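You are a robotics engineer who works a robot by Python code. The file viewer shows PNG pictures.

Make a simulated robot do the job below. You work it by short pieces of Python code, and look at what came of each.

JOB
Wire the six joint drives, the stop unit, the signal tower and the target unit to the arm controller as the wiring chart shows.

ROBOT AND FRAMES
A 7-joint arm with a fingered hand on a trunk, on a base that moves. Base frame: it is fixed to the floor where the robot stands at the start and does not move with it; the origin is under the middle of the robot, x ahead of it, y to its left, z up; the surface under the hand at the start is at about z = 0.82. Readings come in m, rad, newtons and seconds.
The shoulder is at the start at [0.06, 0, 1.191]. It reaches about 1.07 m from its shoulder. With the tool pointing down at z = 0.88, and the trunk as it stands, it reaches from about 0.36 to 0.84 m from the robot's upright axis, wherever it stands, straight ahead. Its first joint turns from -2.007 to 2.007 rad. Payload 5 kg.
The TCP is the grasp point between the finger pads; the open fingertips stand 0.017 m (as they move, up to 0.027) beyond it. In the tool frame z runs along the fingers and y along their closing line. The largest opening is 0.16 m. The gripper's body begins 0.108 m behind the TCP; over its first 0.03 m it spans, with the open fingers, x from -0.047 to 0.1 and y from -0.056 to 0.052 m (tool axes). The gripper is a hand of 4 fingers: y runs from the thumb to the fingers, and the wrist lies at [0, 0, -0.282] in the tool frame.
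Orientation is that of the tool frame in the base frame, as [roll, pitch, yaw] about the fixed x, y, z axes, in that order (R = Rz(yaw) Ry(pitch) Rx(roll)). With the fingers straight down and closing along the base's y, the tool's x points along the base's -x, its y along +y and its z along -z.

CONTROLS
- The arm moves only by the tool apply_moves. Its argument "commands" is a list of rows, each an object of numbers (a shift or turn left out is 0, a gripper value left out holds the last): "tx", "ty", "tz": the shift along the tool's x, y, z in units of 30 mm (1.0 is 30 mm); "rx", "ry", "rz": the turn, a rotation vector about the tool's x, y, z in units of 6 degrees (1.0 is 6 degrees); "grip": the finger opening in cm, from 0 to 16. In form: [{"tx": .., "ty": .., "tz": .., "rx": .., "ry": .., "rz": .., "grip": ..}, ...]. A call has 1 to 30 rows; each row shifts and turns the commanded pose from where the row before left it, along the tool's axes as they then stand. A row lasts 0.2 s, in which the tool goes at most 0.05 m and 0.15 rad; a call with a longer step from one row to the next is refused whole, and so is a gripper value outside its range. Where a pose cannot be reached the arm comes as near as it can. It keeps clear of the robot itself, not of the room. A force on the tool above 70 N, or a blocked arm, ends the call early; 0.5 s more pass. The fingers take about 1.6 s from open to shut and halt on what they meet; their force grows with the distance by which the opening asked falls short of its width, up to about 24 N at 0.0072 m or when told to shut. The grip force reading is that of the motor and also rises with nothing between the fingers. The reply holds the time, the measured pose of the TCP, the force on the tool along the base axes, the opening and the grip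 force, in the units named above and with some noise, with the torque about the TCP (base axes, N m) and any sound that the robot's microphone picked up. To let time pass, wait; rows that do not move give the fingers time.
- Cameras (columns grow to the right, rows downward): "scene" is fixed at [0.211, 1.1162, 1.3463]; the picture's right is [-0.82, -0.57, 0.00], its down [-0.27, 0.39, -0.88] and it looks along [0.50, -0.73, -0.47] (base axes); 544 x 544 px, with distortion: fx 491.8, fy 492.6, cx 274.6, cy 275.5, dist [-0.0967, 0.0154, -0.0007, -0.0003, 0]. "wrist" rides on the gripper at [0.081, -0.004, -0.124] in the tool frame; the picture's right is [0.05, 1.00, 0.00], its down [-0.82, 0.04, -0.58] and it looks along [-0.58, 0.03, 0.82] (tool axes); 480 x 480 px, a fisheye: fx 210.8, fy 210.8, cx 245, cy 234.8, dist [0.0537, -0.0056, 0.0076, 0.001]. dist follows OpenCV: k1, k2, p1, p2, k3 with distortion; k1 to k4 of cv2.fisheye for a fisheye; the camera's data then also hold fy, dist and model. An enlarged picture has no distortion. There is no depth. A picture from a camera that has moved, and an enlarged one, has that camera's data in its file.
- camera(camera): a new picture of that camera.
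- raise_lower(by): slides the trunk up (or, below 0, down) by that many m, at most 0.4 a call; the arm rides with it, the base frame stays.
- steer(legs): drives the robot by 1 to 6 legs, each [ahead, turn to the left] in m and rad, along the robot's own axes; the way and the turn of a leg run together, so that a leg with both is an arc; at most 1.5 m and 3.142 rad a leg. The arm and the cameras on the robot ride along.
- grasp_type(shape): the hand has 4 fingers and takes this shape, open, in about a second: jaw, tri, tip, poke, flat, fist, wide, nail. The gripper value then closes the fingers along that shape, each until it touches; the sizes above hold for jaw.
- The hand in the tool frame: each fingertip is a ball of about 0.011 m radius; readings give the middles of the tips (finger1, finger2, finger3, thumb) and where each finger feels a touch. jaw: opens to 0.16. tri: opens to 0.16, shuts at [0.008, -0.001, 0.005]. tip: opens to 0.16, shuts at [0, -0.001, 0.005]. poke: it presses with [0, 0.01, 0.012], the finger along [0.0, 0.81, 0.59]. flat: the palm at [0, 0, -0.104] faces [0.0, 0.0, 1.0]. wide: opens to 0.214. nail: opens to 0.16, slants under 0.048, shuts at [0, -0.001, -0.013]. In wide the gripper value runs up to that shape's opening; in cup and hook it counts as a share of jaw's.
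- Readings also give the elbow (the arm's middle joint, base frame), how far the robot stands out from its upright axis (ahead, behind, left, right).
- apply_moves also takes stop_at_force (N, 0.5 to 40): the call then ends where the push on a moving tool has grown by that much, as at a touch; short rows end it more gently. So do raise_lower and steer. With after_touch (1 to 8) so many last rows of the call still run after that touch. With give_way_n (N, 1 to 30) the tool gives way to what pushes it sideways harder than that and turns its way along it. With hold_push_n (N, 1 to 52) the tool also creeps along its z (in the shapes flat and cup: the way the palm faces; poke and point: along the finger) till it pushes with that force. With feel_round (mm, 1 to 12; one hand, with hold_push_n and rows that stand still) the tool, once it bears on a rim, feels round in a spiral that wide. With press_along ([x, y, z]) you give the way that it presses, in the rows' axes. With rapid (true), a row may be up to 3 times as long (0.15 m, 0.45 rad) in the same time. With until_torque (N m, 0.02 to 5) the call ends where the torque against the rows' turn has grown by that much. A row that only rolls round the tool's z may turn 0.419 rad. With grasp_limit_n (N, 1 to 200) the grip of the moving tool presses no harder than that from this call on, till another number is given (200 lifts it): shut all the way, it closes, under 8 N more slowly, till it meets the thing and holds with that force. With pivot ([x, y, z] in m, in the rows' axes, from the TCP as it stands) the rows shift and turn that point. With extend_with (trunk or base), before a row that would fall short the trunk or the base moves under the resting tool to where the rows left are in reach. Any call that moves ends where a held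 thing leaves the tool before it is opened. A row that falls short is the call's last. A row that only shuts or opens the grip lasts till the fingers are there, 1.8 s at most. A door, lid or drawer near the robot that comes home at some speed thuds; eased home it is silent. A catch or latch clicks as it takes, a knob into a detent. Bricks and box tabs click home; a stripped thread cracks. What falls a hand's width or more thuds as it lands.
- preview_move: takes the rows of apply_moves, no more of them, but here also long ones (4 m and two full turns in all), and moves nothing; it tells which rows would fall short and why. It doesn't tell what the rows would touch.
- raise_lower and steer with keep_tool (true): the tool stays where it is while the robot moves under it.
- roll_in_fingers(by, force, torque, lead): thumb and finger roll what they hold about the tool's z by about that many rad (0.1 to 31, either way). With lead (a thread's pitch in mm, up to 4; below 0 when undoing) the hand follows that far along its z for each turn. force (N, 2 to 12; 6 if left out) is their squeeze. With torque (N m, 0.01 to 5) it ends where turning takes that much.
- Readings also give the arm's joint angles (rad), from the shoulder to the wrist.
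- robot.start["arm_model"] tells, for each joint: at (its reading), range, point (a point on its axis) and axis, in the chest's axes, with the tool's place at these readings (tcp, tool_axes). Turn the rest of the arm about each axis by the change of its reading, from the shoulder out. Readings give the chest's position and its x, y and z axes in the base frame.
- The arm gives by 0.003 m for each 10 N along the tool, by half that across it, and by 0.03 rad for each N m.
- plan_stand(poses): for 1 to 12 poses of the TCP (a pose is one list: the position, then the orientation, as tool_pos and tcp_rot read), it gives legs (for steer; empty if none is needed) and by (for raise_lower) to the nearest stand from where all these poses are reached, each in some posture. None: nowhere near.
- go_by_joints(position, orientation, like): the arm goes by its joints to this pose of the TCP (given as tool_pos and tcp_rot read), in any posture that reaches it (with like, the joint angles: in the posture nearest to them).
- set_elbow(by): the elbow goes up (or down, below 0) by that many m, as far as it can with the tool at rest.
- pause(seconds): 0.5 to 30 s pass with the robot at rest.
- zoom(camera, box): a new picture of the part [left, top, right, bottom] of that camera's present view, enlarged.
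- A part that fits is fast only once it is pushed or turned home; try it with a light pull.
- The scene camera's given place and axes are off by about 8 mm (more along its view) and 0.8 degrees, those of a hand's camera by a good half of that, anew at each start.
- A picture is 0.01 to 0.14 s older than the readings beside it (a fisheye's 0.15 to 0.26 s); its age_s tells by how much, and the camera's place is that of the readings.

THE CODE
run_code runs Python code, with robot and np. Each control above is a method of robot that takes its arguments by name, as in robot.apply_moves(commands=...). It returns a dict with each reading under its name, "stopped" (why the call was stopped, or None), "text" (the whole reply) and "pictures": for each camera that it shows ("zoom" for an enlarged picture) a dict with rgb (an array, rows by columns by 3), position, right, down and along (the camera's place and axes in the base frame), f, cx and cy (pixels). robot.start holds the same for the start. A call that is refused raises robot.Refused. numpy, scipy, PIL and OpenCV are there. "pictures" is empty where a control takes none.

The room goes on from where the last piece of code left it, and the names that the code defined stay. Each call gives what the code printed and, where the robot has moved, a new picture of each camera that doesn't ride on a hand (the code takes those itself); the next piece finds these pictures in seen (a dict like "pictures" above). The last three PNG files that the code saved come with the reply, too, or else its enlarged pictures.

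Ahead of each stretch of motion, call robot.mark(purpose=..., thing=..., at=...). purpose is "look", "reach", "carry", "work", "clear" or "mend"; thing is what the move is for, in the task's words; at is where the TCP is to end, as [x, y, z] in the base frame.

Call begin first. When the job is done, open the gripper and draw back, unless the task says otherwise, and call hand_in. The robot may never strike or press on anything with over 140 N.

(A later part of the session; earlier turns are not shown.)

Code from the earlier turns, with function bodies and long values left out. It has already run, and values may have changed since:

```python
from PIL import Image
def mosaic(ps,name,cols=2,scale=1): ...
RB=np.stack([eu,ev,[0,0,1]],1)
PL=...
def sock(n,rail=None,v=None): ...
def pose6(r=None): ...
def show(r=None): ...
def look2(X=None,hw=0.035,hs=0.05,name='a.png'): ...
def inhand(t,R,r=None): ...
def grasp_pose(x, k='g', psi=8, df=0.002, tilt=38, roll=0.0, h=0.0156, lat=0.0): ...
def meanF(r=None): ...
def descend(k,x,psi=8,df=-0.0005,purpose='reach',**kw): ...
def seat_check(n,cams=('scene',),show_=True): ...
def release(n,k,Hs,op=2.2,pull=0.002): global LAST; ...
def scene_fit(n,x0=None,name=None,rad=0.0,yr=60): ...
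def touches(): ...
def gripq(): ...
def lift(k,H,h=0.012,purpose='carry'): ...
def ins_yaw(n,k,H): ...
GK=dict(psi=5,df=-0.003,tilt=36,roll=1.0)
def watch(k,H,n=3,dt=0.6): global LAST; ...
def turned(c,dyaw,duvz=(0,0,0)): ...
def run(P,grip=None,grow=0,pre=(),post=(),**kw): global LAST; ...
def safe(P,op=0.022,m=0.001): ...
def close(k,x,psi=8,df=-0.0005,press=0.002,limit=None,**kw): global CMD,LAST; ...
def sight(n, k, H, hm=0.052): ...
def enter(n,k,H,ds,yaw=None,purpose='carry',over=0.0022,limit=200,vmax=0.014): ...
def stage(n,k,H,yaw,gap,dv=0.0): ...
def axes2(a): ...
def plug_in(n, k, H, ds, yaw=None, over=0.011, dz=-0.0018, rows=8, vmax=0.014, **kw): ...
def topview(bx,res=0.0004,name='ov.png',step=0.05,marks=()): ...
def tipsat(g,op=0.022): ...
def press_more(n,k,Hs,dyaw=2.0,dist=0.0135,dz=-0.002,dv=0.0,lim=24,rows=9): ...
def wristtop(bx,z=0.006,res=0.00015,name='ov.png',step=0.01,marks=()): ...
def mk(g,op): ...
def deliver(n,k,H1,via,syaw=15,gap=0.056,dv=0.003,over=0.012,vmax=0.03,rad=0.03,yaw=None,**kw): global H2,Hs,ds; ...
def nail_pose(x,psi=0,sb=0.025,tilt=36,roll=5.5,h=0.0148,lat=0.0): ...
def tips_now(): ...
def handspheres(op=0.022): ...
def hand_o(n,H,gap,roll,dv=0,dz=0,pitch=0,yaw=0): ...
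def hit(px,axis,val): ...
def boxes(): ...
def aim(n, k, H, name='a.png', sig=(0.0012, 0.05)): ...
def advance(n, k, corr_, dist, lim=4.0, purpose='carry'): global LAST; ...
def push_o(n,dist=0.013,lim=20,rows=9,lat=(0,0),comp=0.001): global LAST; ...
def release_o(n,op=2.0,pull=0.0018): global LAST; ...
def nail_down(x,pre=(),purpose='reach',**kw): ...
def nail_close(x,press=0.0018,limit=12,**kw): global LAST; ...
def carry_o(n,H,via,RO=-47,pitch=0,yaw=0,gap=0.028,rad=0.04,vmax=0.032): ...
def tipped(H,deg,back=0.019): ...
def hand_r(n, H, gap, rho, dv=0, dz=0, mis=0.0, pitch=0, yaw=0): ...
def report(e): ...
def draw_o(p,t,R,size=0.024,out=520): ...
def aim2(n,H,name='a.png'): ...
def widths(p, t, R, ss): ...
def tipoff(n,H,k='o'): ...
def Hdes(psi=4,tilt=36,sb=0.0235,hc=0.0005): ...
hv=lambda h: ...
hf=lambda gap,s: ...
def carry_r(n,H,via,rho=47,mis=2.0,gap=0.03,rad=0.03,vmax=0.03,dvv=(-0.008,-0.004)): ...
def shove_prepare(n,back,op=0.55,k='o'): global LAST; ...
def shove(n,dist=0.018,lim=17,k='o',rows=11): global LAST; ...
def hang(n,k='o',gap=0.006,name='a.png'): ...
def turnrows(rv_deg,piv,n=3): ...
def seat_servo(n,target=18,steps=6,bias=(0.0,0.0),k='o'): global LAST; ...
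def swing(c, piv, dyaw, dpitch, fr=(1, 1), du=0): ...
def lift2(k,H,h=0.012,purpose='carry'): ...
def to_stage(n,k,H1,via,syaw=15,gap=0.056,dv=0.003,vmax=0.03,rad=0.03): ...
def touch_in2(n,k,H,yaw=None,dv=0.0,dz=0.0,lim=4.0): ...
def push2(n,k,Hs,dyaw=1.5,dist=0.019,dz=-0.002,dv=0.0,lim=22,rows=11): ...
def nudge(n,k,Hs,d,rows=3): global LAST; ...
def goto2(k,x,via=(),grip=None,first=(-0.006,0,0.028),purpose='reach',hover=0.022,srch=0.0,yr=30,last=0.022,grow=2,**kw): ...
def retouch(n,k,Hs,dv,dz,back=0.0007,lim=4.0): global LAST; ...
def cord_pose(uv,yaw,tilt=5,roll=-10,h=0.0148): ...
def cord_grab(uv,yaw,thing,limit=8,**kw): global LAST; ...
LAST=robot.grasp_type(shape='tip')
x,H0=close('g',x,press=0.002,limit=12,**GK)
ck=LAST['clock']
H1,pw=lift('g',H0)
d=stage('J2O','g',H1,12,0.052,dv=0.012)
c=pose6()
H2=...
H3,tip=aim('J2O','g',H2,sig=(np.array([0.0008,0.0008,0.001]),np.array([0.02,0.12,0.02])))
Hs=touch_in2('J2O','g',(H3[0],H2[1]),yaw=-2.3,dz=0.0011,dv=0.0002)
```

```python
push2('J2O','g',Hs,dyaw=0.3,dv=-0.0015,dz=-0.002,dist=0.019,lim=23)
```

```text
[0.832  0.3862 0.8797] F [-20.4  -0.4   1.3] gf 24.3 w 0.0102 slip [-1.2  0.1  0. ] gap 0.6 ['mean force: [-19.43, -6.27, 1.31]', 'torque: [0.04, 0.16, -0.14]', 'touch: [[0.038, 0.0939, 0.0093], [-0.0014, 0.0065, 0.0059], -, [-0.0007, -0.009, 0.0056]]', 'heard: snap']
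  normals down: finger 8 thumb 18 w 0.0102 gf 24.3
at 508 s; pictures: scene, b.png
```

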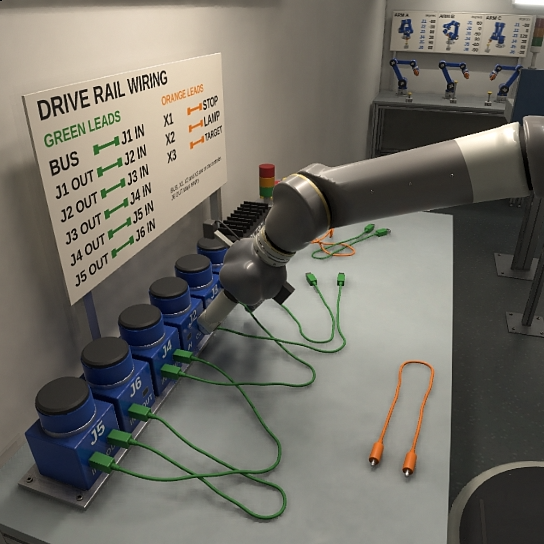

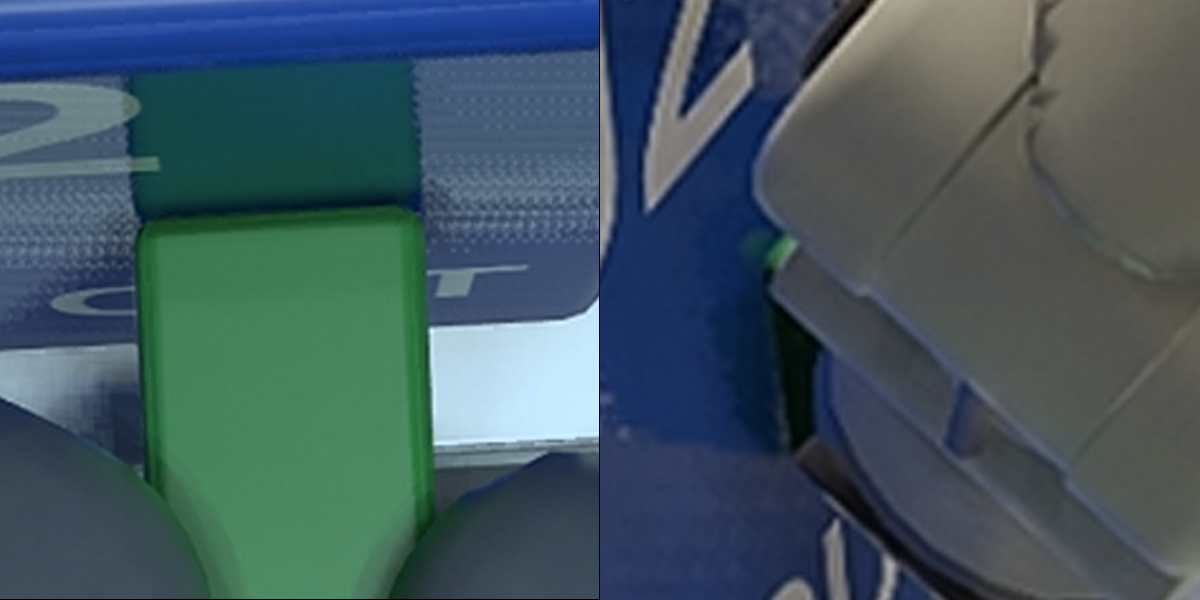

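```python
Hs=inhand(sock('J2O'),RB)
release('J2O','g',Hs);show()
topview((0.48,0.87,-0.25,0.45),res=0.00055,name='ov.png')
PL['G5a']=scene_fit('G5a',np.array([0.733,0.10,-60.]),name='G5a.png',rad=0.015,yr=25)
PL['G4a']=scene_fit('G4a',np.array([0.665,0.085,-85.]),name='G4a.png',rad=0.02,yr=25)
mosaic([np.array(Image.open(n_+'.png')) for n_ in('G5a','G4a')],'a.png',cols=2)
topview((0.48,0.87,-0.25,0.45),res=0.00055,name='ov.png',marks=mk(grasp_pose(PL['G5a'],'g',**GK),0.021)+mk(grasp_pose(PL['G4a'],'g',**GK),0.021))
```

```text
[0.8311 0.3853 0.8777] F [2.5 2.5 1.7] gf 23.6 w 0.0099 slip [0.4 1.4 0. ] gap 0.4 ['torque: [0.03, -0.03, 0.03]', 'touch: [-, [-0.0007, 0.0067, 0.0054], -, [-0.0012, -0.0087, 0.0056]]']
t 510.7 pose [ 0.8305  0.3855  0.8773 -5.5547 36.0454  1.0004] F(uvz) [ 0.7 -0.   0.4] w 0.0234 gf 0.1 stop None
  q [-0.946, 0.726, -1.007, 1.583, 0.557, 0.665, 1.299] tips [[0.0295, 0.1241, -0.0146], [-0.0002, 0.0222, 0.007], [-0.0302, 0.121, -0.0109], [0.0001, -0.0238, 0.0034]]
  mean force: [0.66, 0.43, 0.58] | torque: [-0.01, -0.01, 0.02] | joints allow a turn about the tool's z of: [2.094, -5.411]
search [  0.739    0.0955 -55.    ] 0.89
G5a scene [  0.7376   0.1016 -57.1432] rms 0.20 86 of 102 was [ 0.7543  0.0147 -5.1837]
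search [  0.675   0.074 -80.   ] 0.88
G4a scene [  0.6723   0.0818 -82.4741] rms 0.32 87 of 99 was [ 0.6449  0.1045 66.1447]
at 511 s; pictures: scene, G4a.png, a.png, ov.png
```

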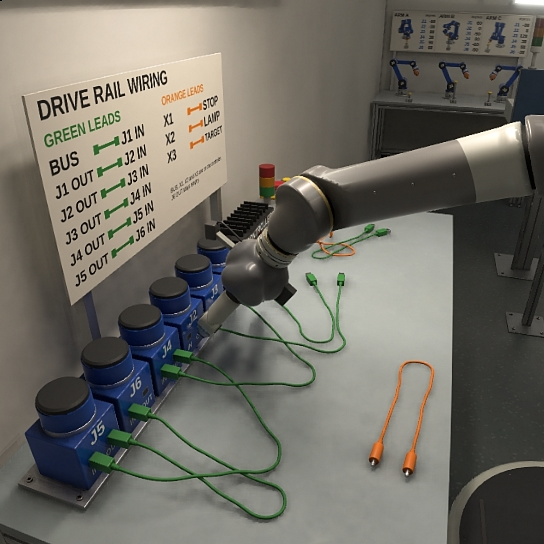

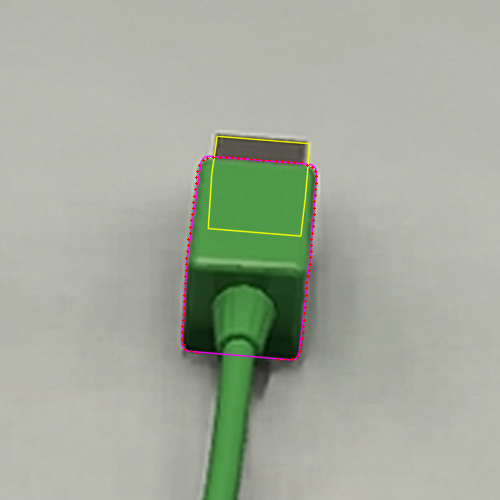

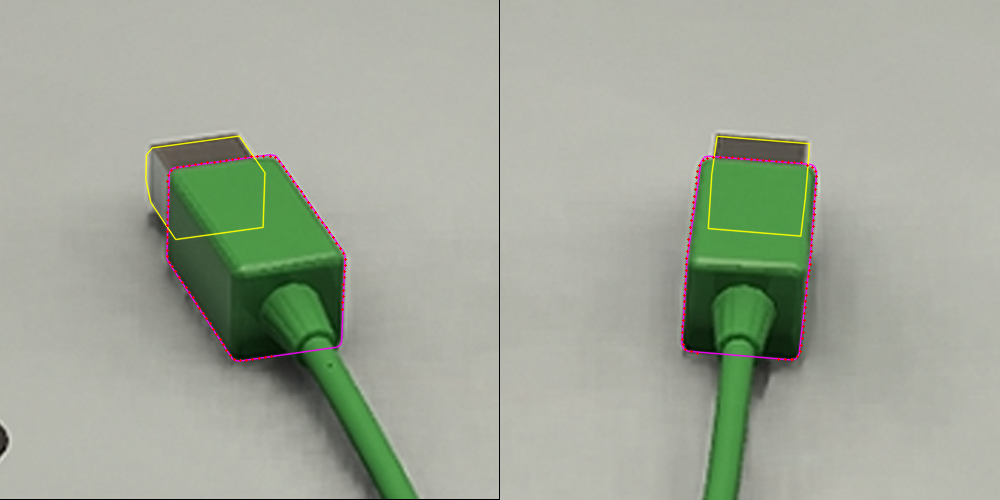

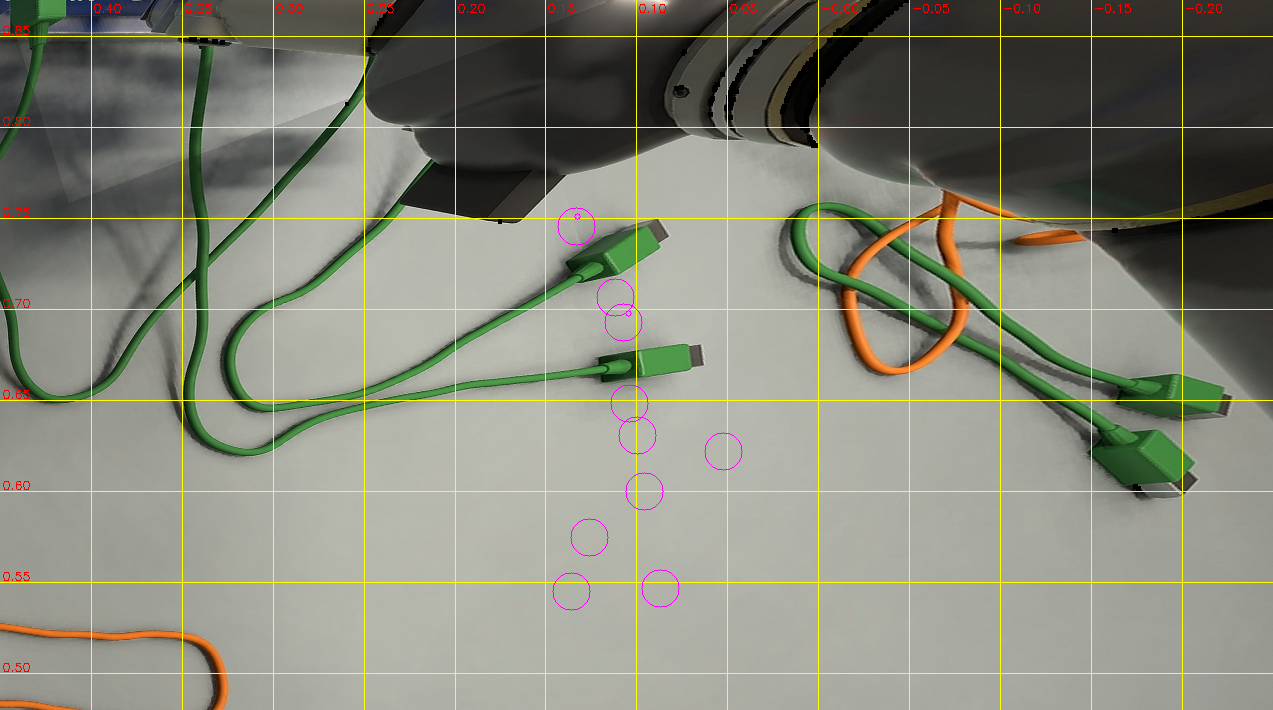

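```python
x=goto2('g',PL['G5a'],via=[np.array([0.775,0.28,0.925,-25,36,1])],grip=2.1,first=(-0.008,0.001,0.032),last=0.025,**GK)
g=grasp_pose(x,'g',**GK);print(g,tipsat(g,0.021));wristtop((0.60,0.78,0.03,0.20),res=0.00025,marks=mk(g,0.021))
Image.fromarray(seat_check('J2O')).save('a.png')
```

```text
rows 12 {'drives': 0.0139, 'cyl': 0.0189}
t 513.9 pose [  0.7235   0.1247   0.8613 -62.1775  35.99     1.1402] F(uvz) [-0.2 -0.7 -0.1] w 0.0216 gf 0.2 stop None
  q [-0.986, 0.991, -1.45, 1.78, 0.445, 0.925, 1.925] tips [[0.0297, 0.1251, -0.0148], [0.0, 0.0211, 0.0061], [-0.0304, 0.1249, -0.0148], [-0.0004, -0.023, 0.0042]]
  torque: [-0.01, 0.0, 0.01] | joints allow a turn about the tool's z of: [1.92, -5.934]
plug [  0.7373   0.1014 -57.1081] rms 0.60 n 93
[  0.7229   0.124    0.8381 -62.1081  36.       1.    ] {'f': array([0.7061, 0.1111, 0.0134]), 'th': array([0.7451, 0.1328, 0.0155]), 'nail': array([ 0.7506,  0.1323, -0.0015]), 'i1': array([0.6213, 0.052 , 0.0455]), 'i3': array([0.5991, 0.0952, 0.0102]), 'i3h': array([ 0.6302,  0.099 , -0.0047])}
J2O seat: front [-0.1 -0.2  0. ] ang [0.2 1.4 4. ] sd 0.29 [100]
at 514 s; pictures: scene, ov.png, a.png
```

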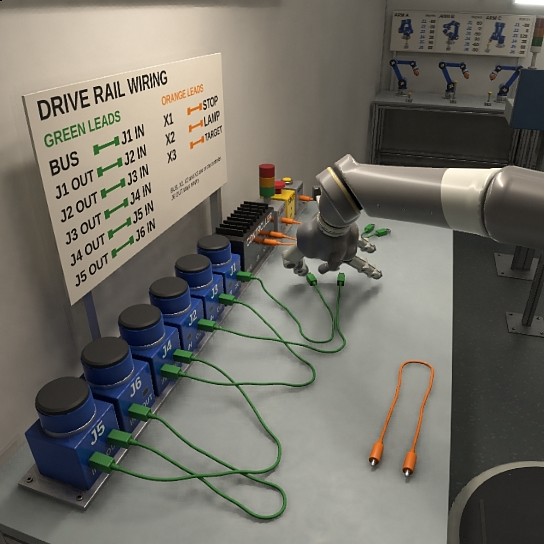

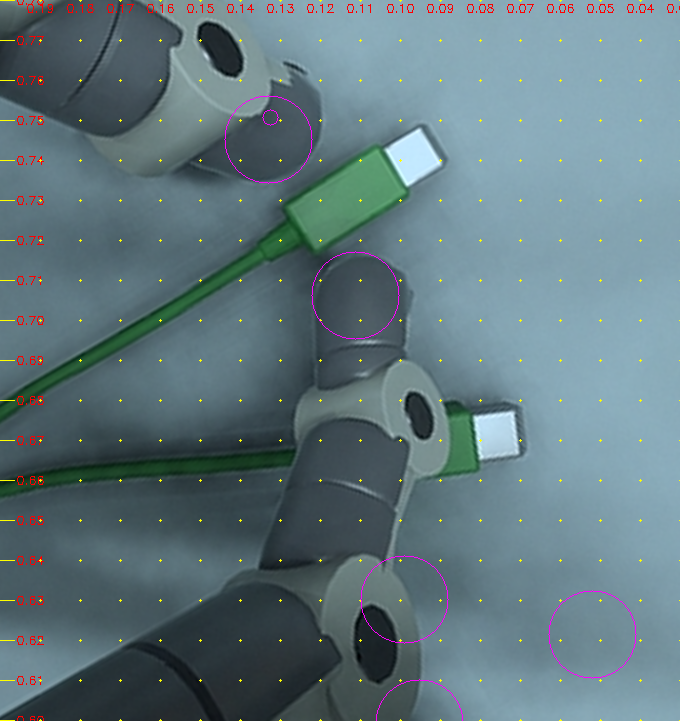

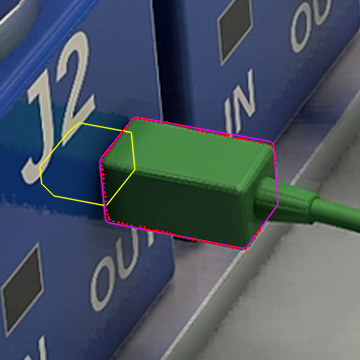

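```python
g=descend('g',x,**GK);print(tips_now())
x,H0=close('g',x,press=0.002,limit=12,**GK);q=gripq();ck=LAST['clock']
assert 0.008<LAST['gripper_width']<0.014
H1,pw=lift('g',H0);print(ck,LAST['clock'],touches())
look2(hw=0.03,hs=0.03)
d=stage('J2I','g',H1,12,0.052,dv=0.003);print(d,ins_yaw('J2I','g',H1))
```

```text
down: dz 0.7 True ['touch: [-, -, -, [-0.0081, -0.0266, 0.019]]']
[[0.6206 0.0502 0.0471]
 [0.7074 0.1095 0.0142]
 [0.5984 0.0935 0.0118]
 [0.7456 0.1314 0.0161]]
plug [  0.7379   0.101  -57.0854] rms 0.38 n 94
  finger [-23.7 -21.    7.2] thumb [-21.3  23.    9.1] psi 5.0
  xy error [-0.8  1.1]
plug [  0.7387   0.1012 -58.009 ] rms 0.89 n 65
  finger [-24.4 -15.3   8. ] thumb [-22.6  18.9   9.5] psi 3.9
  w 0.0119 gf 11.5 F [0.8 2.4 4.8]
  normals down: finger 6 thumb 53 w 0.0119 gf 11.5
  normals down: finger 2 thumb 18 w 0.0114 gf 5.5
  finger [-23.4 -14.5   6.8] thumb [-22.1  18.7   9.5] psi 3.9
517.5 518.4 [None, [-0.001, 0.0054, 0.0064], None, [-0.0015, -0.0095, 0.0066]]
[ 0.7815  0.4252  0.8779  8.066  36.2175  1.0448] -3.5602003562182576
at 518 s; pictures: scene, a.png
```

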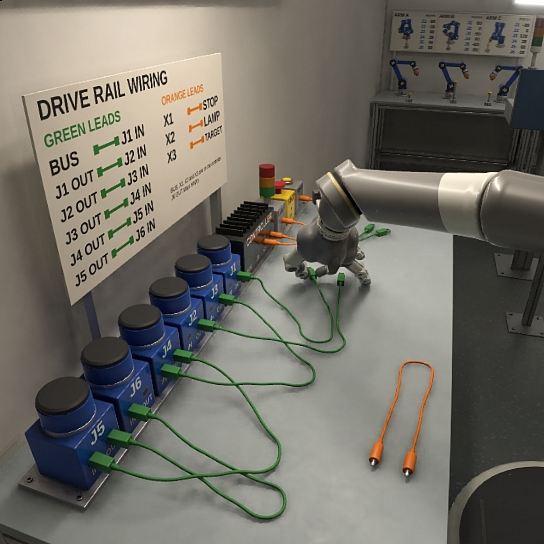

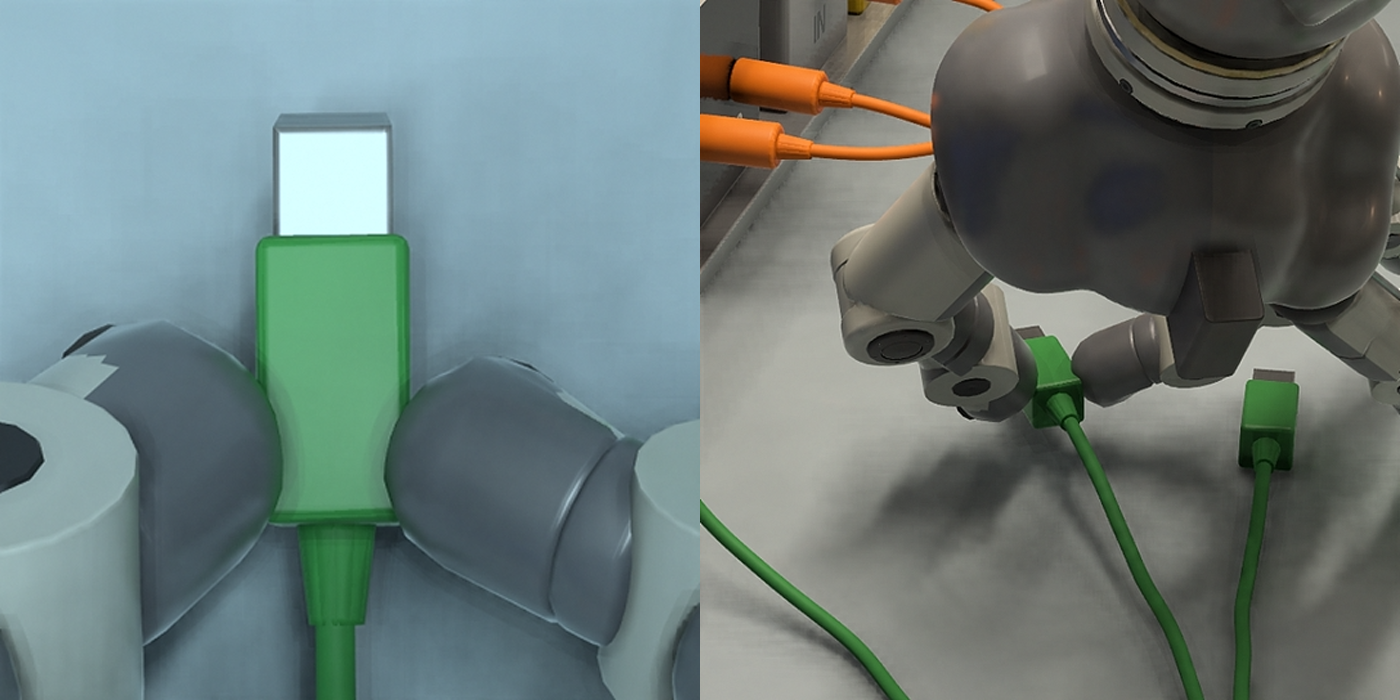

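```python
c=pose6()
H2,ds=to_stage('J2I','g',H1,[c+[0.002,0.015,0.035,2,0,0],np.array([0.735,0.26,0.897,-30,36,1]),np.array([0.75,0.40,0.897,2,36,1])],syaw=12,gap=0.052,dv=0.003,vmax=0.028)
H3,tip=aim('J2I','g',H2,sig=(np.array([0.0008,0.0008,0.001]),np.array([0.02,0.12,0.02])));print(pose6(),meanF())
```

```text
stage [ 0.7815  0.4252  0.8779  8.066  36.2175  1.0448] ins yaw -3.6
rows 15 {'table': 0.0066}
q 0.93 0.0016 -0.0006000000000000001 [-0.0002  0.0016  0.    ] 60 [ 0.0001 -0.0003  0.0001] [None, [-0.0008, 0.0066, 0.006], None, [-0.0015, -0.0089, 0.0058]] 10.6 522.5
  normals down: finger -1 thumb 13 w 0.0108 gf 10.6
socket [(0.94, array([ 0.2, -1.6,  0.1])), (0.9, array([0.1, 0. , 0.1]))] 
 tip [-39.8   9.1  -2.5] moved [ 0.4 -1.6 -0.6] ang [12.4  0.3  0.2] was [12.8  0.1 -0. ] sd [0.1 0.1 0.1] [1.  0.7 0.4] [55, 46]
[ 0.7817  0.4253  0.8759  8.1779 36.3325  1.0429] [-0.1673 -0.4197  0.14  ]
at 522 s; pictures: scene, b.png, a.png
```

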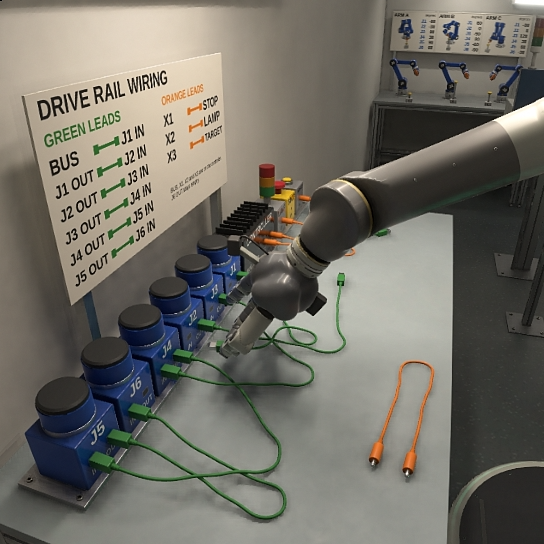

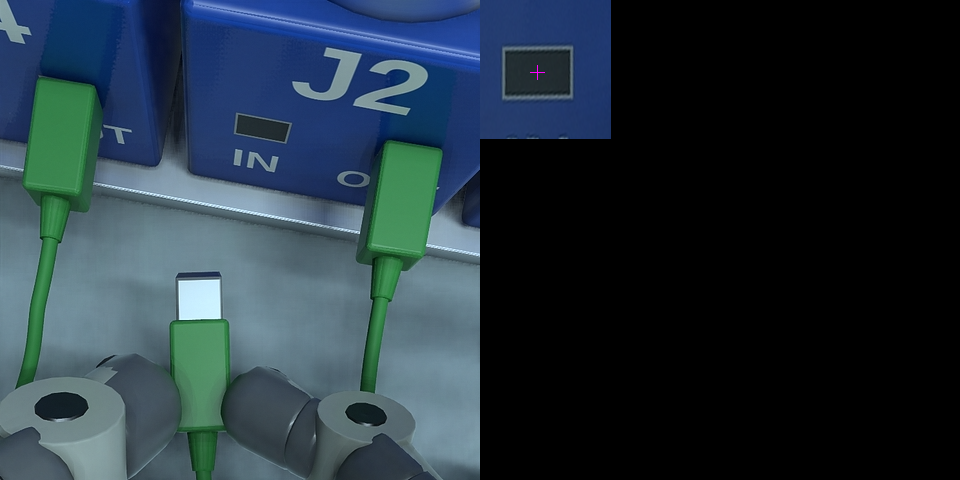

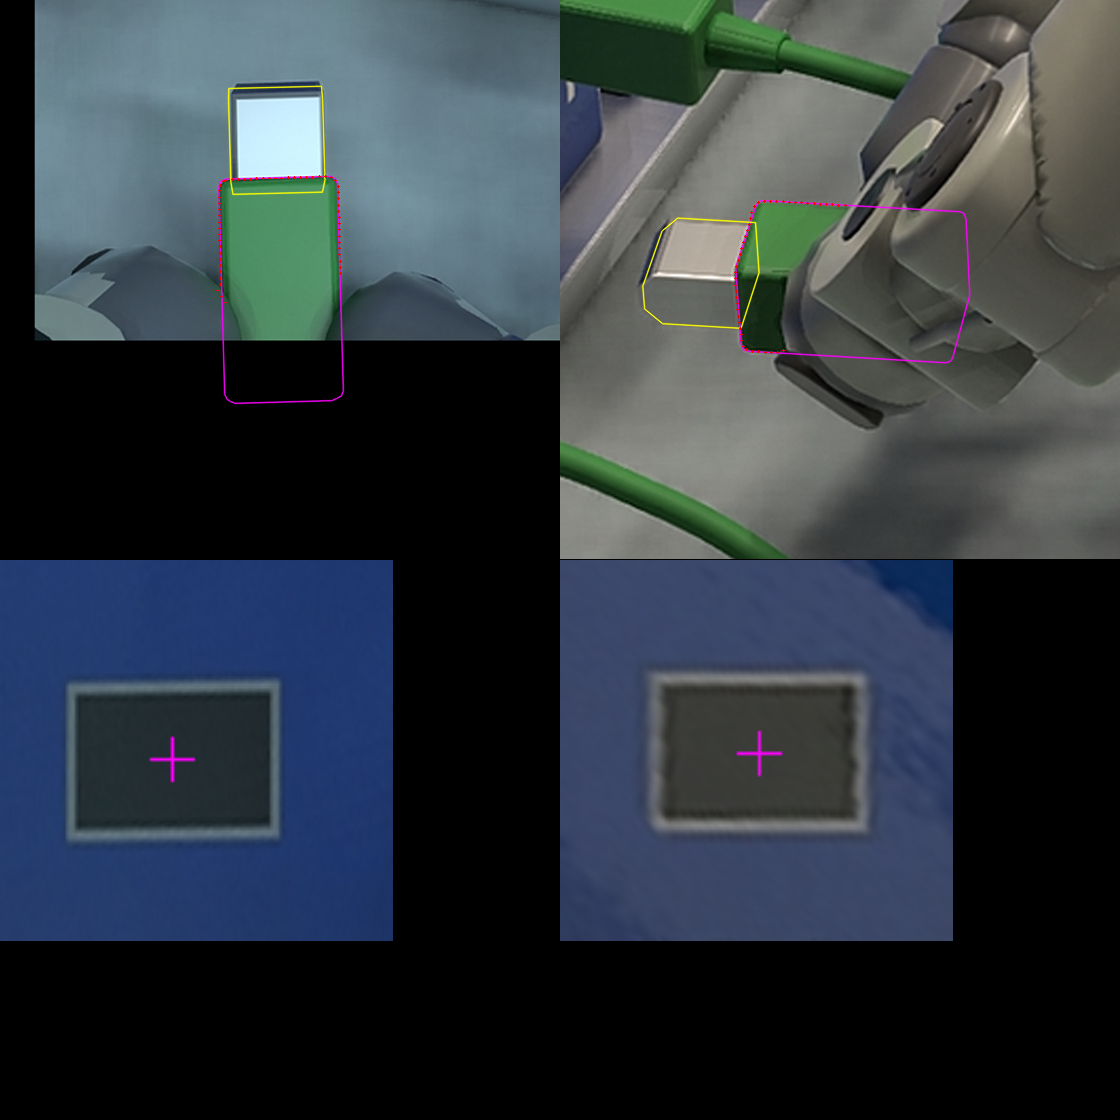

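```python
Hs=touch_in2('J2I','g',(H3[0],H2[1]),yaw=-2.5,dz=0.0006,dv=0.0)
```

```text
12 {'drives': 0.011, 'cyl': 0.016} yaw -2.5
[0.824  0.4256 0.8786] F [-0.4 -0.6  0. ] gf 10.9 w 0.0103 slip [0. 0. 0.] gap 9.4 ['mean force: [-0.16, -0.69, 0.0]', 'torque: [-0.01, 0.03, -0.03]', 'touch: [-, [-0.0007, 0.0061, 0.0061], -, [-0.0009, -0.0088, 0.0073]]', 'a touch in row 12; it went on from row 13']
  normals down: finger -1 thumb 22 w 0.0103 gf 10.9
[2.9 0.2 0. ] 526.4
at 526 s; pictures: scene, b.png
```

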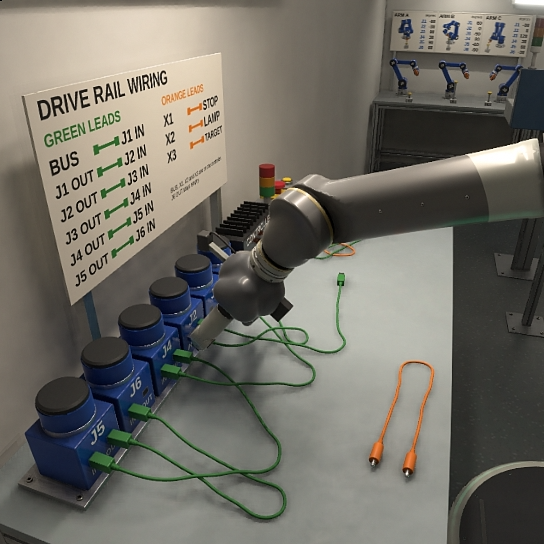

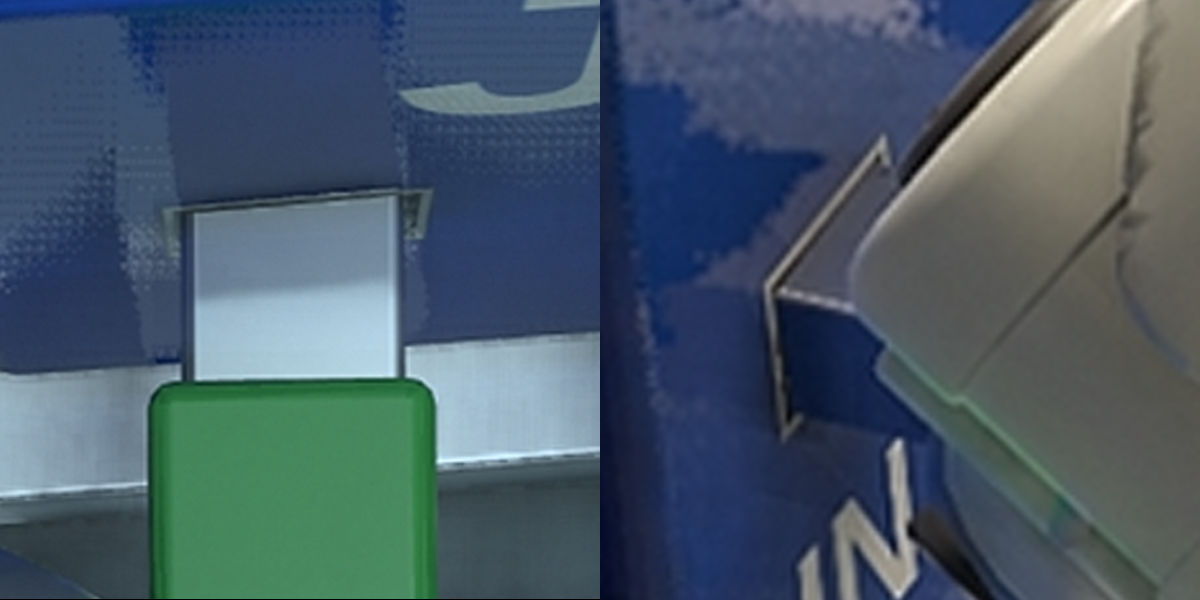

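```python
push2('J2I','g',Hs,dyaw=1.0,dv=-0.0025,dz=-0.0018,dist=0.0195,lim=24)
```

```text
[0.8352 0.4247 0.8792] F [-19.8  -0.7   2.2] gf 24.0 w 0.0123 slip [-1.7 -0.1  0. ] gap 0.1 ['mean force: [-18.8, -6.39, 2.16]', 'torque: [-0.04, 0.1, 0.04]', 'touch: [-, [-0.0009, 0.0073, 0.0053], -, [-0.001, -0.0078, 0.0063]]', 'heard: snap']
  normals down: finger 3 thumb 22 w 0.0123 gf 24.0
at 529 s; pictures: scene, b.png
```

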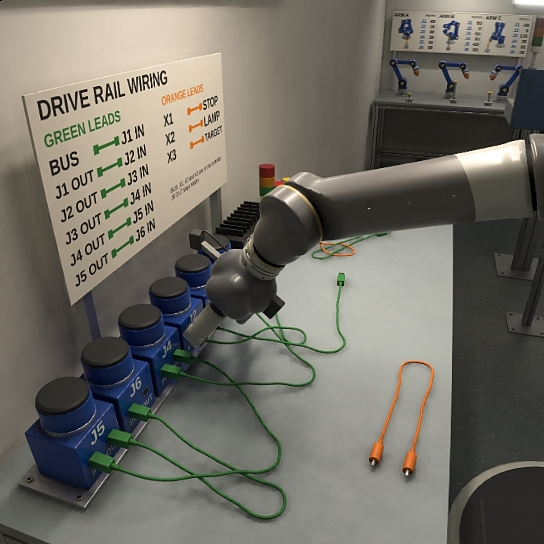

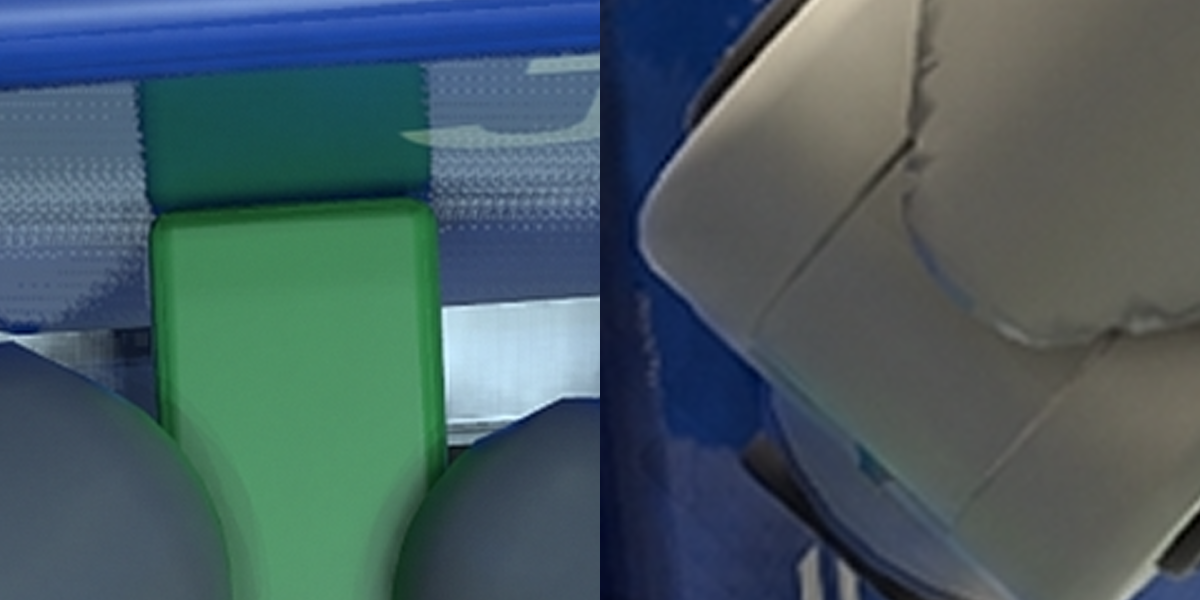

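```python
Hs=inhand(sock('J2I'),RB)
release('J2I','g',Hs,op=1.9);show()
PL['G4a']=scene_fit('G4a',PL['G4a'],name='G4a.png',rad=0.01,yr=15)
x=goto2('g',PL['G4a'],via=[np.array([0.76,0.30,0.925,-35,36,1])],grip=2.1,first=(-0.008,0.001,0.032),last=0.025,grow=3,**GK)
g=grasp_pose(x,'g',**GK);print(g,tipsat(g,0.021));wristtop((0.53,0.73,0.02,0.20),res=0.00025,marks=mk(g,0.021))
Image.fromarray(seat_check('J2I')).save('a.png')
```

```text
[0.834  0.4249 0.8793] F [3.2 1.  0.8] gf 23.9 w 0.0118 slip [0.9 0.6 0. ] gap 0.3 ['torque: [-0.02, -0.06, 0.06]', 'touch: [-, [-0.0008, 0.0076, 0.0042], -, [-0.0013, -0.0078, 0.0063]]']
t 531.2 pose [ 0.8324  0.4253  0.8784 -6.4606 35.8719  0.8633] F(uvz) [1.1 1.6 2.2] w 0.0194 gf 0.0 stop None
  q [-1.004, 0.789, -1.049, 1.52, 0.531, 0.721, 1.393] tips [[0.0296, 0.106, 0.0], [0.0002, 0.0168, 0.0048], [-0.0289, 0.0984, 0.0034], [-0.0001, -0.0207, 0.0028]]
  mean force: [0.9, 1.89, 1.96] | torque: [-0.08, -0.01, -0.01] | touch: [-, [-0.0025, 0.0293, 0.0061], -, -] | joints allow a turn about the tool's z of: [2.094, -5.411]
search [  0.6713   0.0748 -85.4741] 0.88
G4a scene [  0.6721   0.082  -82.6197] rms 0.31 87 of 99 was [  0.6723   0.0818 -82.4741]
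rows 15 {'drives': 0.0118, 'cyl': 0.0168}
t 534.8 pose [  0.6705   0.1061   0.858  -87.5113  36.046    1.0467] F(uvz) [-0.5  0.3  0.3] w 0.0214 gf 0.0 stop None
  q [-0.962, 1.147, -1.552, 1.724, 0.298, 1.271, 2.199] tips [[0.0302, 0.1244, -0.0156], [0.0002, 0.0209, 0.006], [-0.0301, 0.1256, -0.0147], [0.0002, -0.0229, 0.0043]]
  torque: [0.01, 0.02, 0.03] | joints allow a turn about the tool's z of: [1.571, -6.109]
plug [  0.6728   0.0821 -82.1196] rms 0.39 n 93
[  0.6693   0.1087   0.8381 -87.1196  36.       1.    ] {'f': array([0.6486, 0.1041, 0.0134]), 'th': array([0.6932, 0.1073, 0.0155]), 'nail': array([ 0.6979,  0.1045, -0.0015]), 'i1': array([0.5468, 0.0864, 0.0455]), 'i3': array([0.545 , 0.1349, 0.0102]), 'i3h': array([ 0.5747,  0.1253, -0.0047])}
J2I seat: front [-0.1 -0.2 -0.1] ang [0.2 1.4 5.4] sd 0.31 [100]
at 535 s; pictures: scene, G4a.png, ov.png, a.png
```

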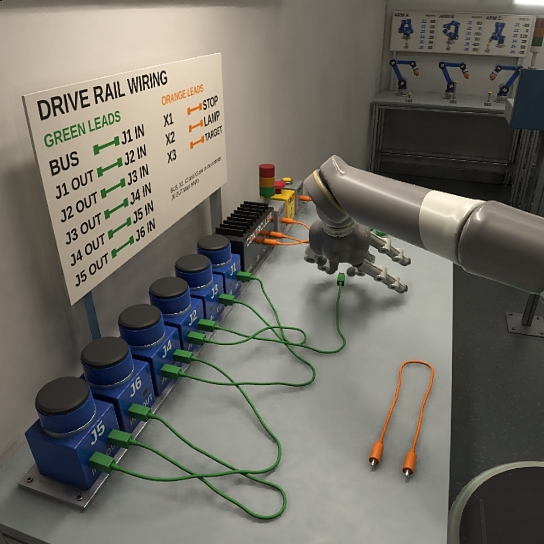

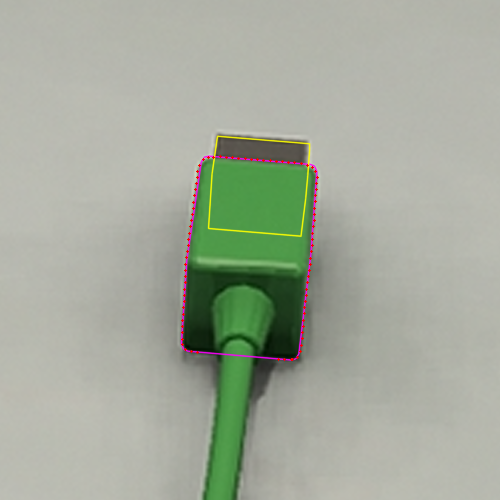

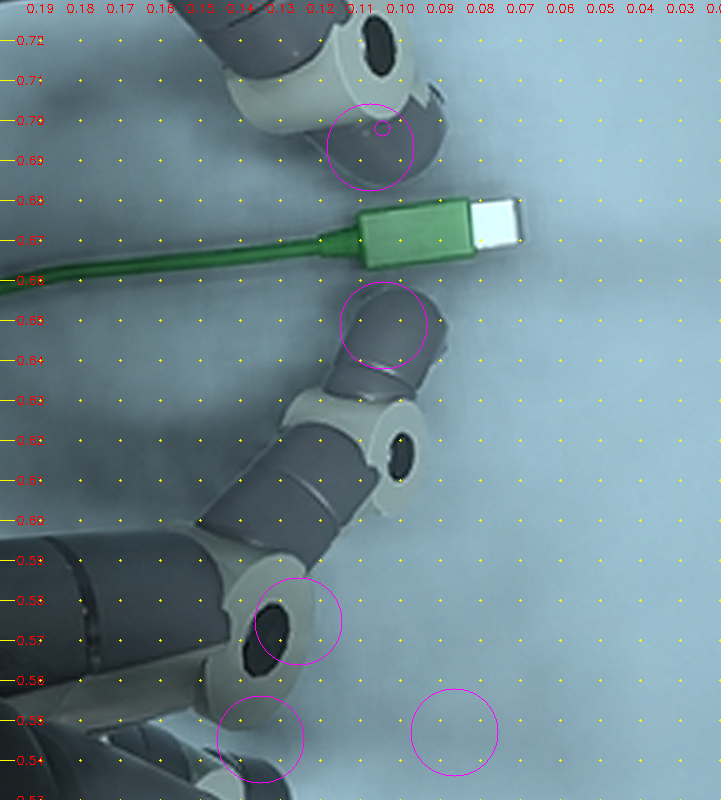

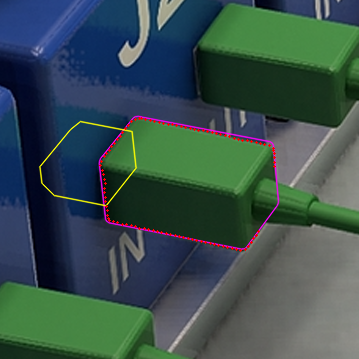

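```python
g=descend('g',x,**GK);print(tips_now())
x,H0=close('g',x,press=0.002,limit=12,**GK);q=gripq();ck=LAST['clock']
assert 0.008<LAST['gripper_width']<0.014
H1,pw=lift('g',H0);print(ck,LAST['clock'],touches())
look2(hw=0.03,hs=0.03)
d=stage('J3I','g',H1,12,0.052,dv=0.003);print(d,ins_yaw('J3I','g',H1))
```

```text
down: dz 1.0 True ['touch: [-, -, -, [-0.0075, -0.0262, 0.0188]]']
[[0.5444 0.0878 0.0479]
 [0.6478 0.1047 0.0146]
 [0.5414 0.1359 0.0116]
 [0.6924 0.1087 0.0167]]
plug [  0.6712   0.0825 -82.0666] rms 0.50 n 94
  finger [-25.2 -20.1   7.6] thumb [-23.   24.7   9.8] psi 5.0
  xy error [-0.7 -0.4]
plug [  0.67     0.0833 -84.1611] rms 0.67 n 61
  finger [-24.1 -15.8   8.2] thumb [-23.1  18.1   9. ] psi 2.9
  w 0.0127 gf 12.1 F [-0.7  1.4  5.6]
  normals down: finger 8 thumb 35 w 0.0127 gf 12.1
  normals down: finger 6 thumb 12 w 0.0111 gf 5.1
  finger [-22.5 -15.5   7.6] thumb [-23.1  18.2   9. ] psi 2.7
539.2 540.1 [None, [-0.001, 0.0065, 0.0063], None, [-0.0007, -0.0074, 0.0066]]
[ 0.7807  0.338   0.8779  9.2293 35.9288  0.7702] -4.0
at 540 s; pictures: scene, a.png
```

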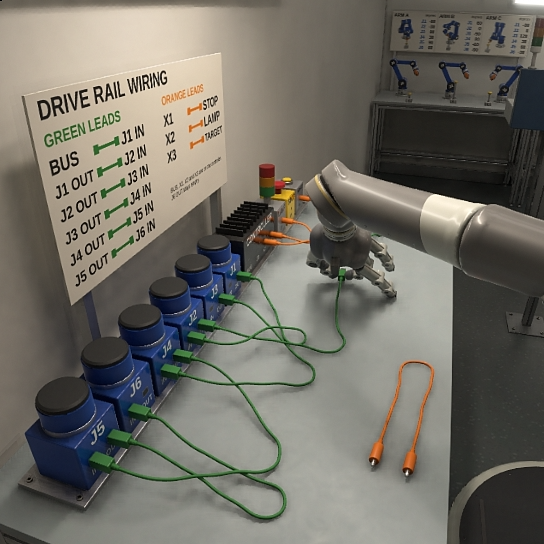

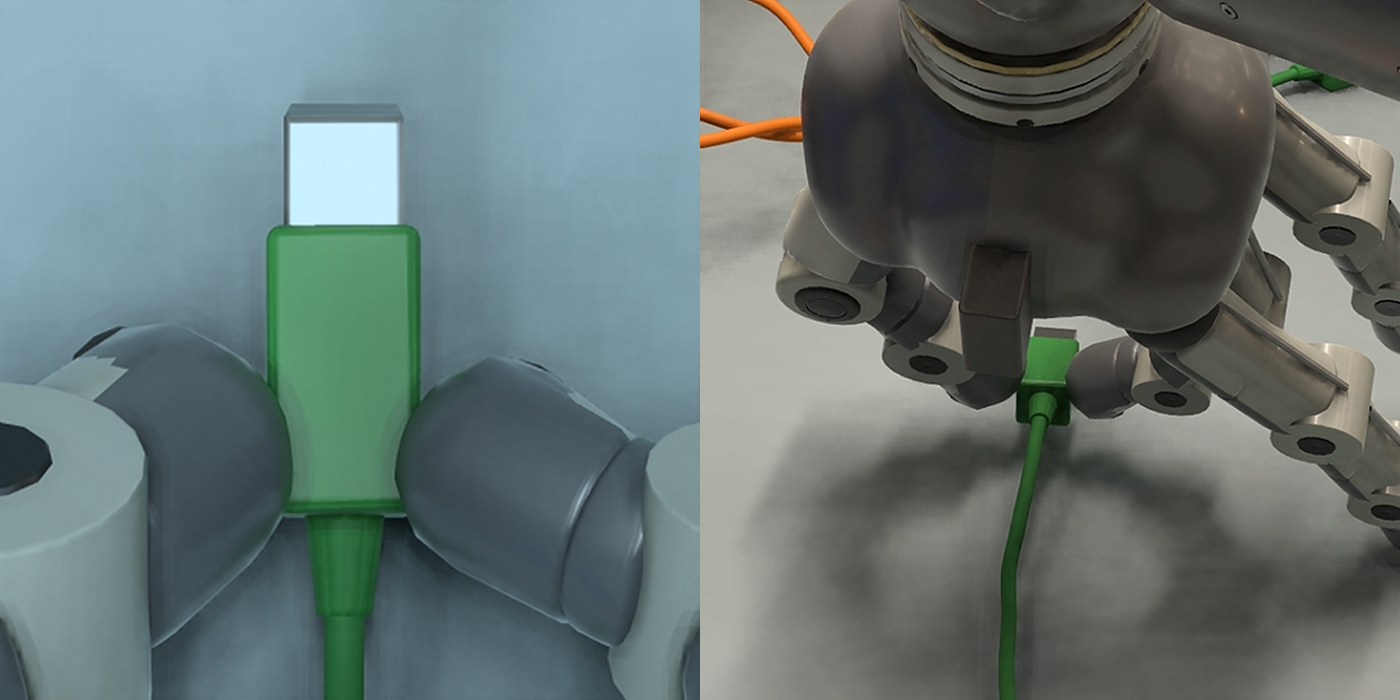

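```python
c=pose6()
H2,ds=to_stage('J3I','g',H1,[c+[0.004,0.012,0.032,4,0,0],np.array([0.705,0.20,0.895,-48,36,1]),np.array([0.755,0.315,0.898,-2,36,1])],syaw=12,gap=0.052,dv=0.003,vmax=0.028)
H3,tip=aim('J3I','g',H2,sig=(np.array([0.0008,0.0008,0.001]),np.array([0.02,0.12,0.02])));print(pose6(),meanF())
```

```text
stage [ 0.7807  0.338   0.8779  9.2293 35.9288  0.7702] ins yaw -4.0
rows 18 {'table': 0.0069}
q 0.92 -0.0016 -0.0012000000000000001 [-0.0004 -0.0016  0.    ] 58 [0.0001 0.0001 0.0001] [None, [-0.0014, 0.0075, 0.0057], None, [-0.001, -0.0077, 0.0059]] 10.4 545.2
  normals down: finger 5 thumb 10 w 0.0115 gf 10.4
socket [(0.93, array([0.5, 1.6, 0.2])), (0.9, array([ 0.1,  0.1, -0.1]))] 
 tip [-38.6  11.   -4.5] moved [ 0.1  1.5 -1.1] ang [12.3 -5.7  0.6] was [12.4 -0.  -0.2] sd [0.1 0.2 0.2] [1.3 0.9 0.4] [60, 48]
[ 0.7822  0.3373  0.8757  9.1521 35.9266  0.5843] [ 0.203   0.0854 -0.19  ]
at 545 s; pictures: scene, b.png, a.png
```

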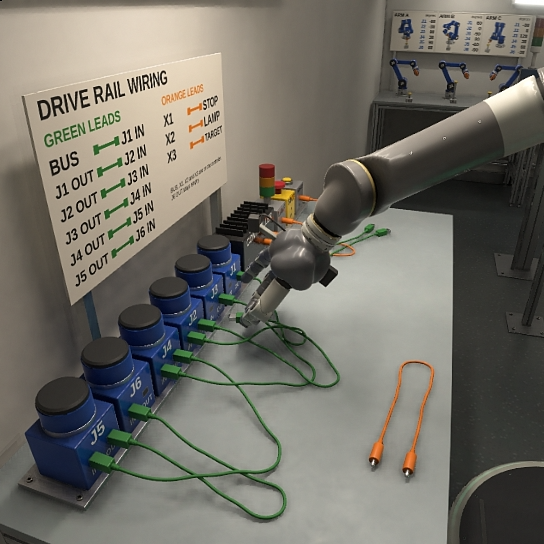

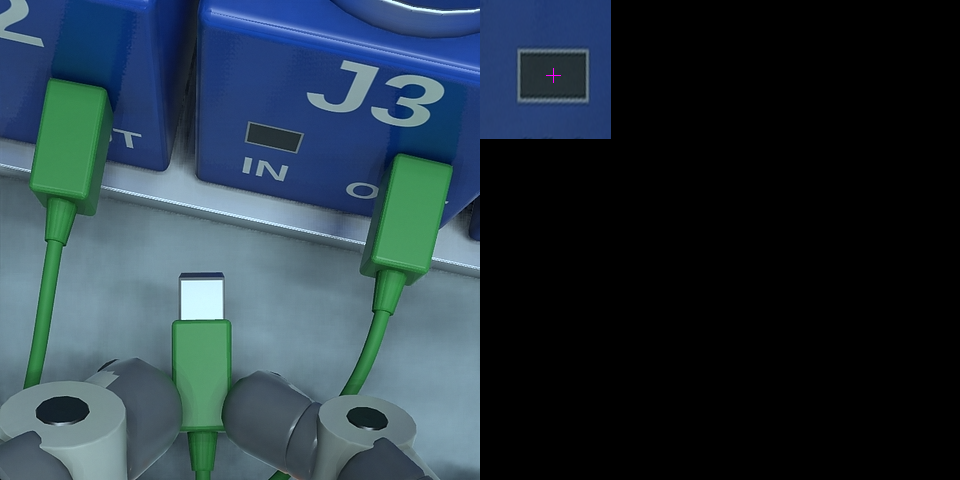

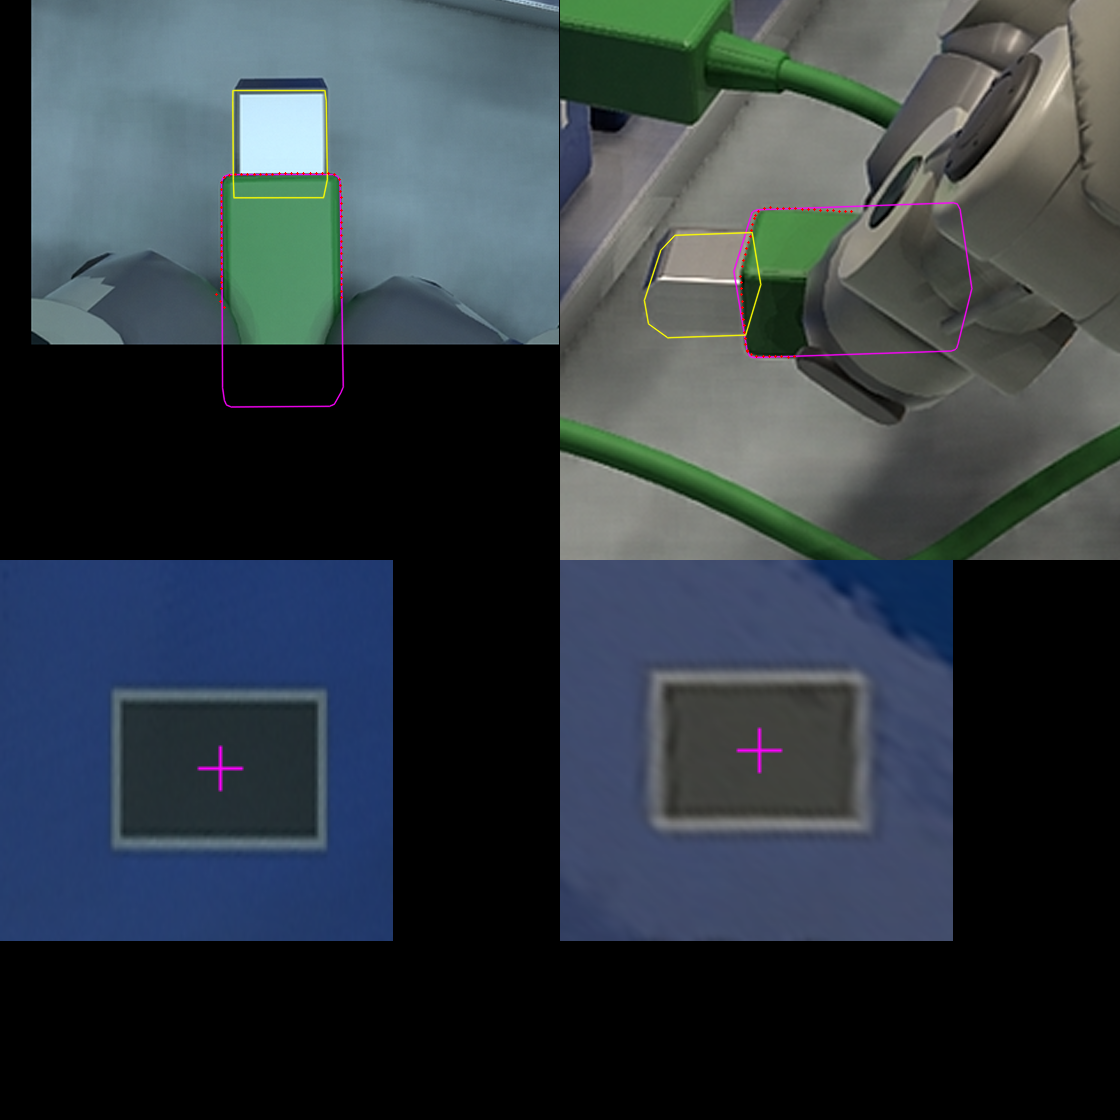

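```python
H3,tip=aim('J3I','g',H2,sig=(np.array([0.0008,0.0008,0.001]),np.array([0.02,0.01,0.02])))
Hs=touch_in2('J3I','g',(H3[0],H2[1]),yaw=-2.8,dz=0.0008,dv=0.0)
```

```text
socket [(0.93, array([0.5, 1.6, 0.2])), (0.9, array([ 0.1,  0.1, -0.1]))] 
 tip [-38.5  11.1  -4.1] moved [ 0.1  1.5 -1. ] ang [12.4 -4.5  0.5] was [12.4 -0.  -0.2] sd [0.1 0.2 0.2] [1.3 1.1 0.4] [60, 50]
12 {'drives': 0.0104, 'cyl': 0.0154} yaw -2.8
[0.8227 0.3377 0.8802] F [-2.3  0.7 -0.2] gf 21.3 w 0.0118 slip [-0.  0.  0.] gap 10.1 ['mean force: [-2.41, 0.04, -0.21]', 'torque: [0.0, 0.0, 0.04]', 'touch: [-, [-0.001, 0.0065, 0.005], -, [-0.0014, -0.008, 0.0061]]']
  normals down: finger 1 thumb 24 w 0.0118 gf 21.3
[2.3 0.  1.1] 548.8
at 549 s; pictures: scene, a.png, b.png
```

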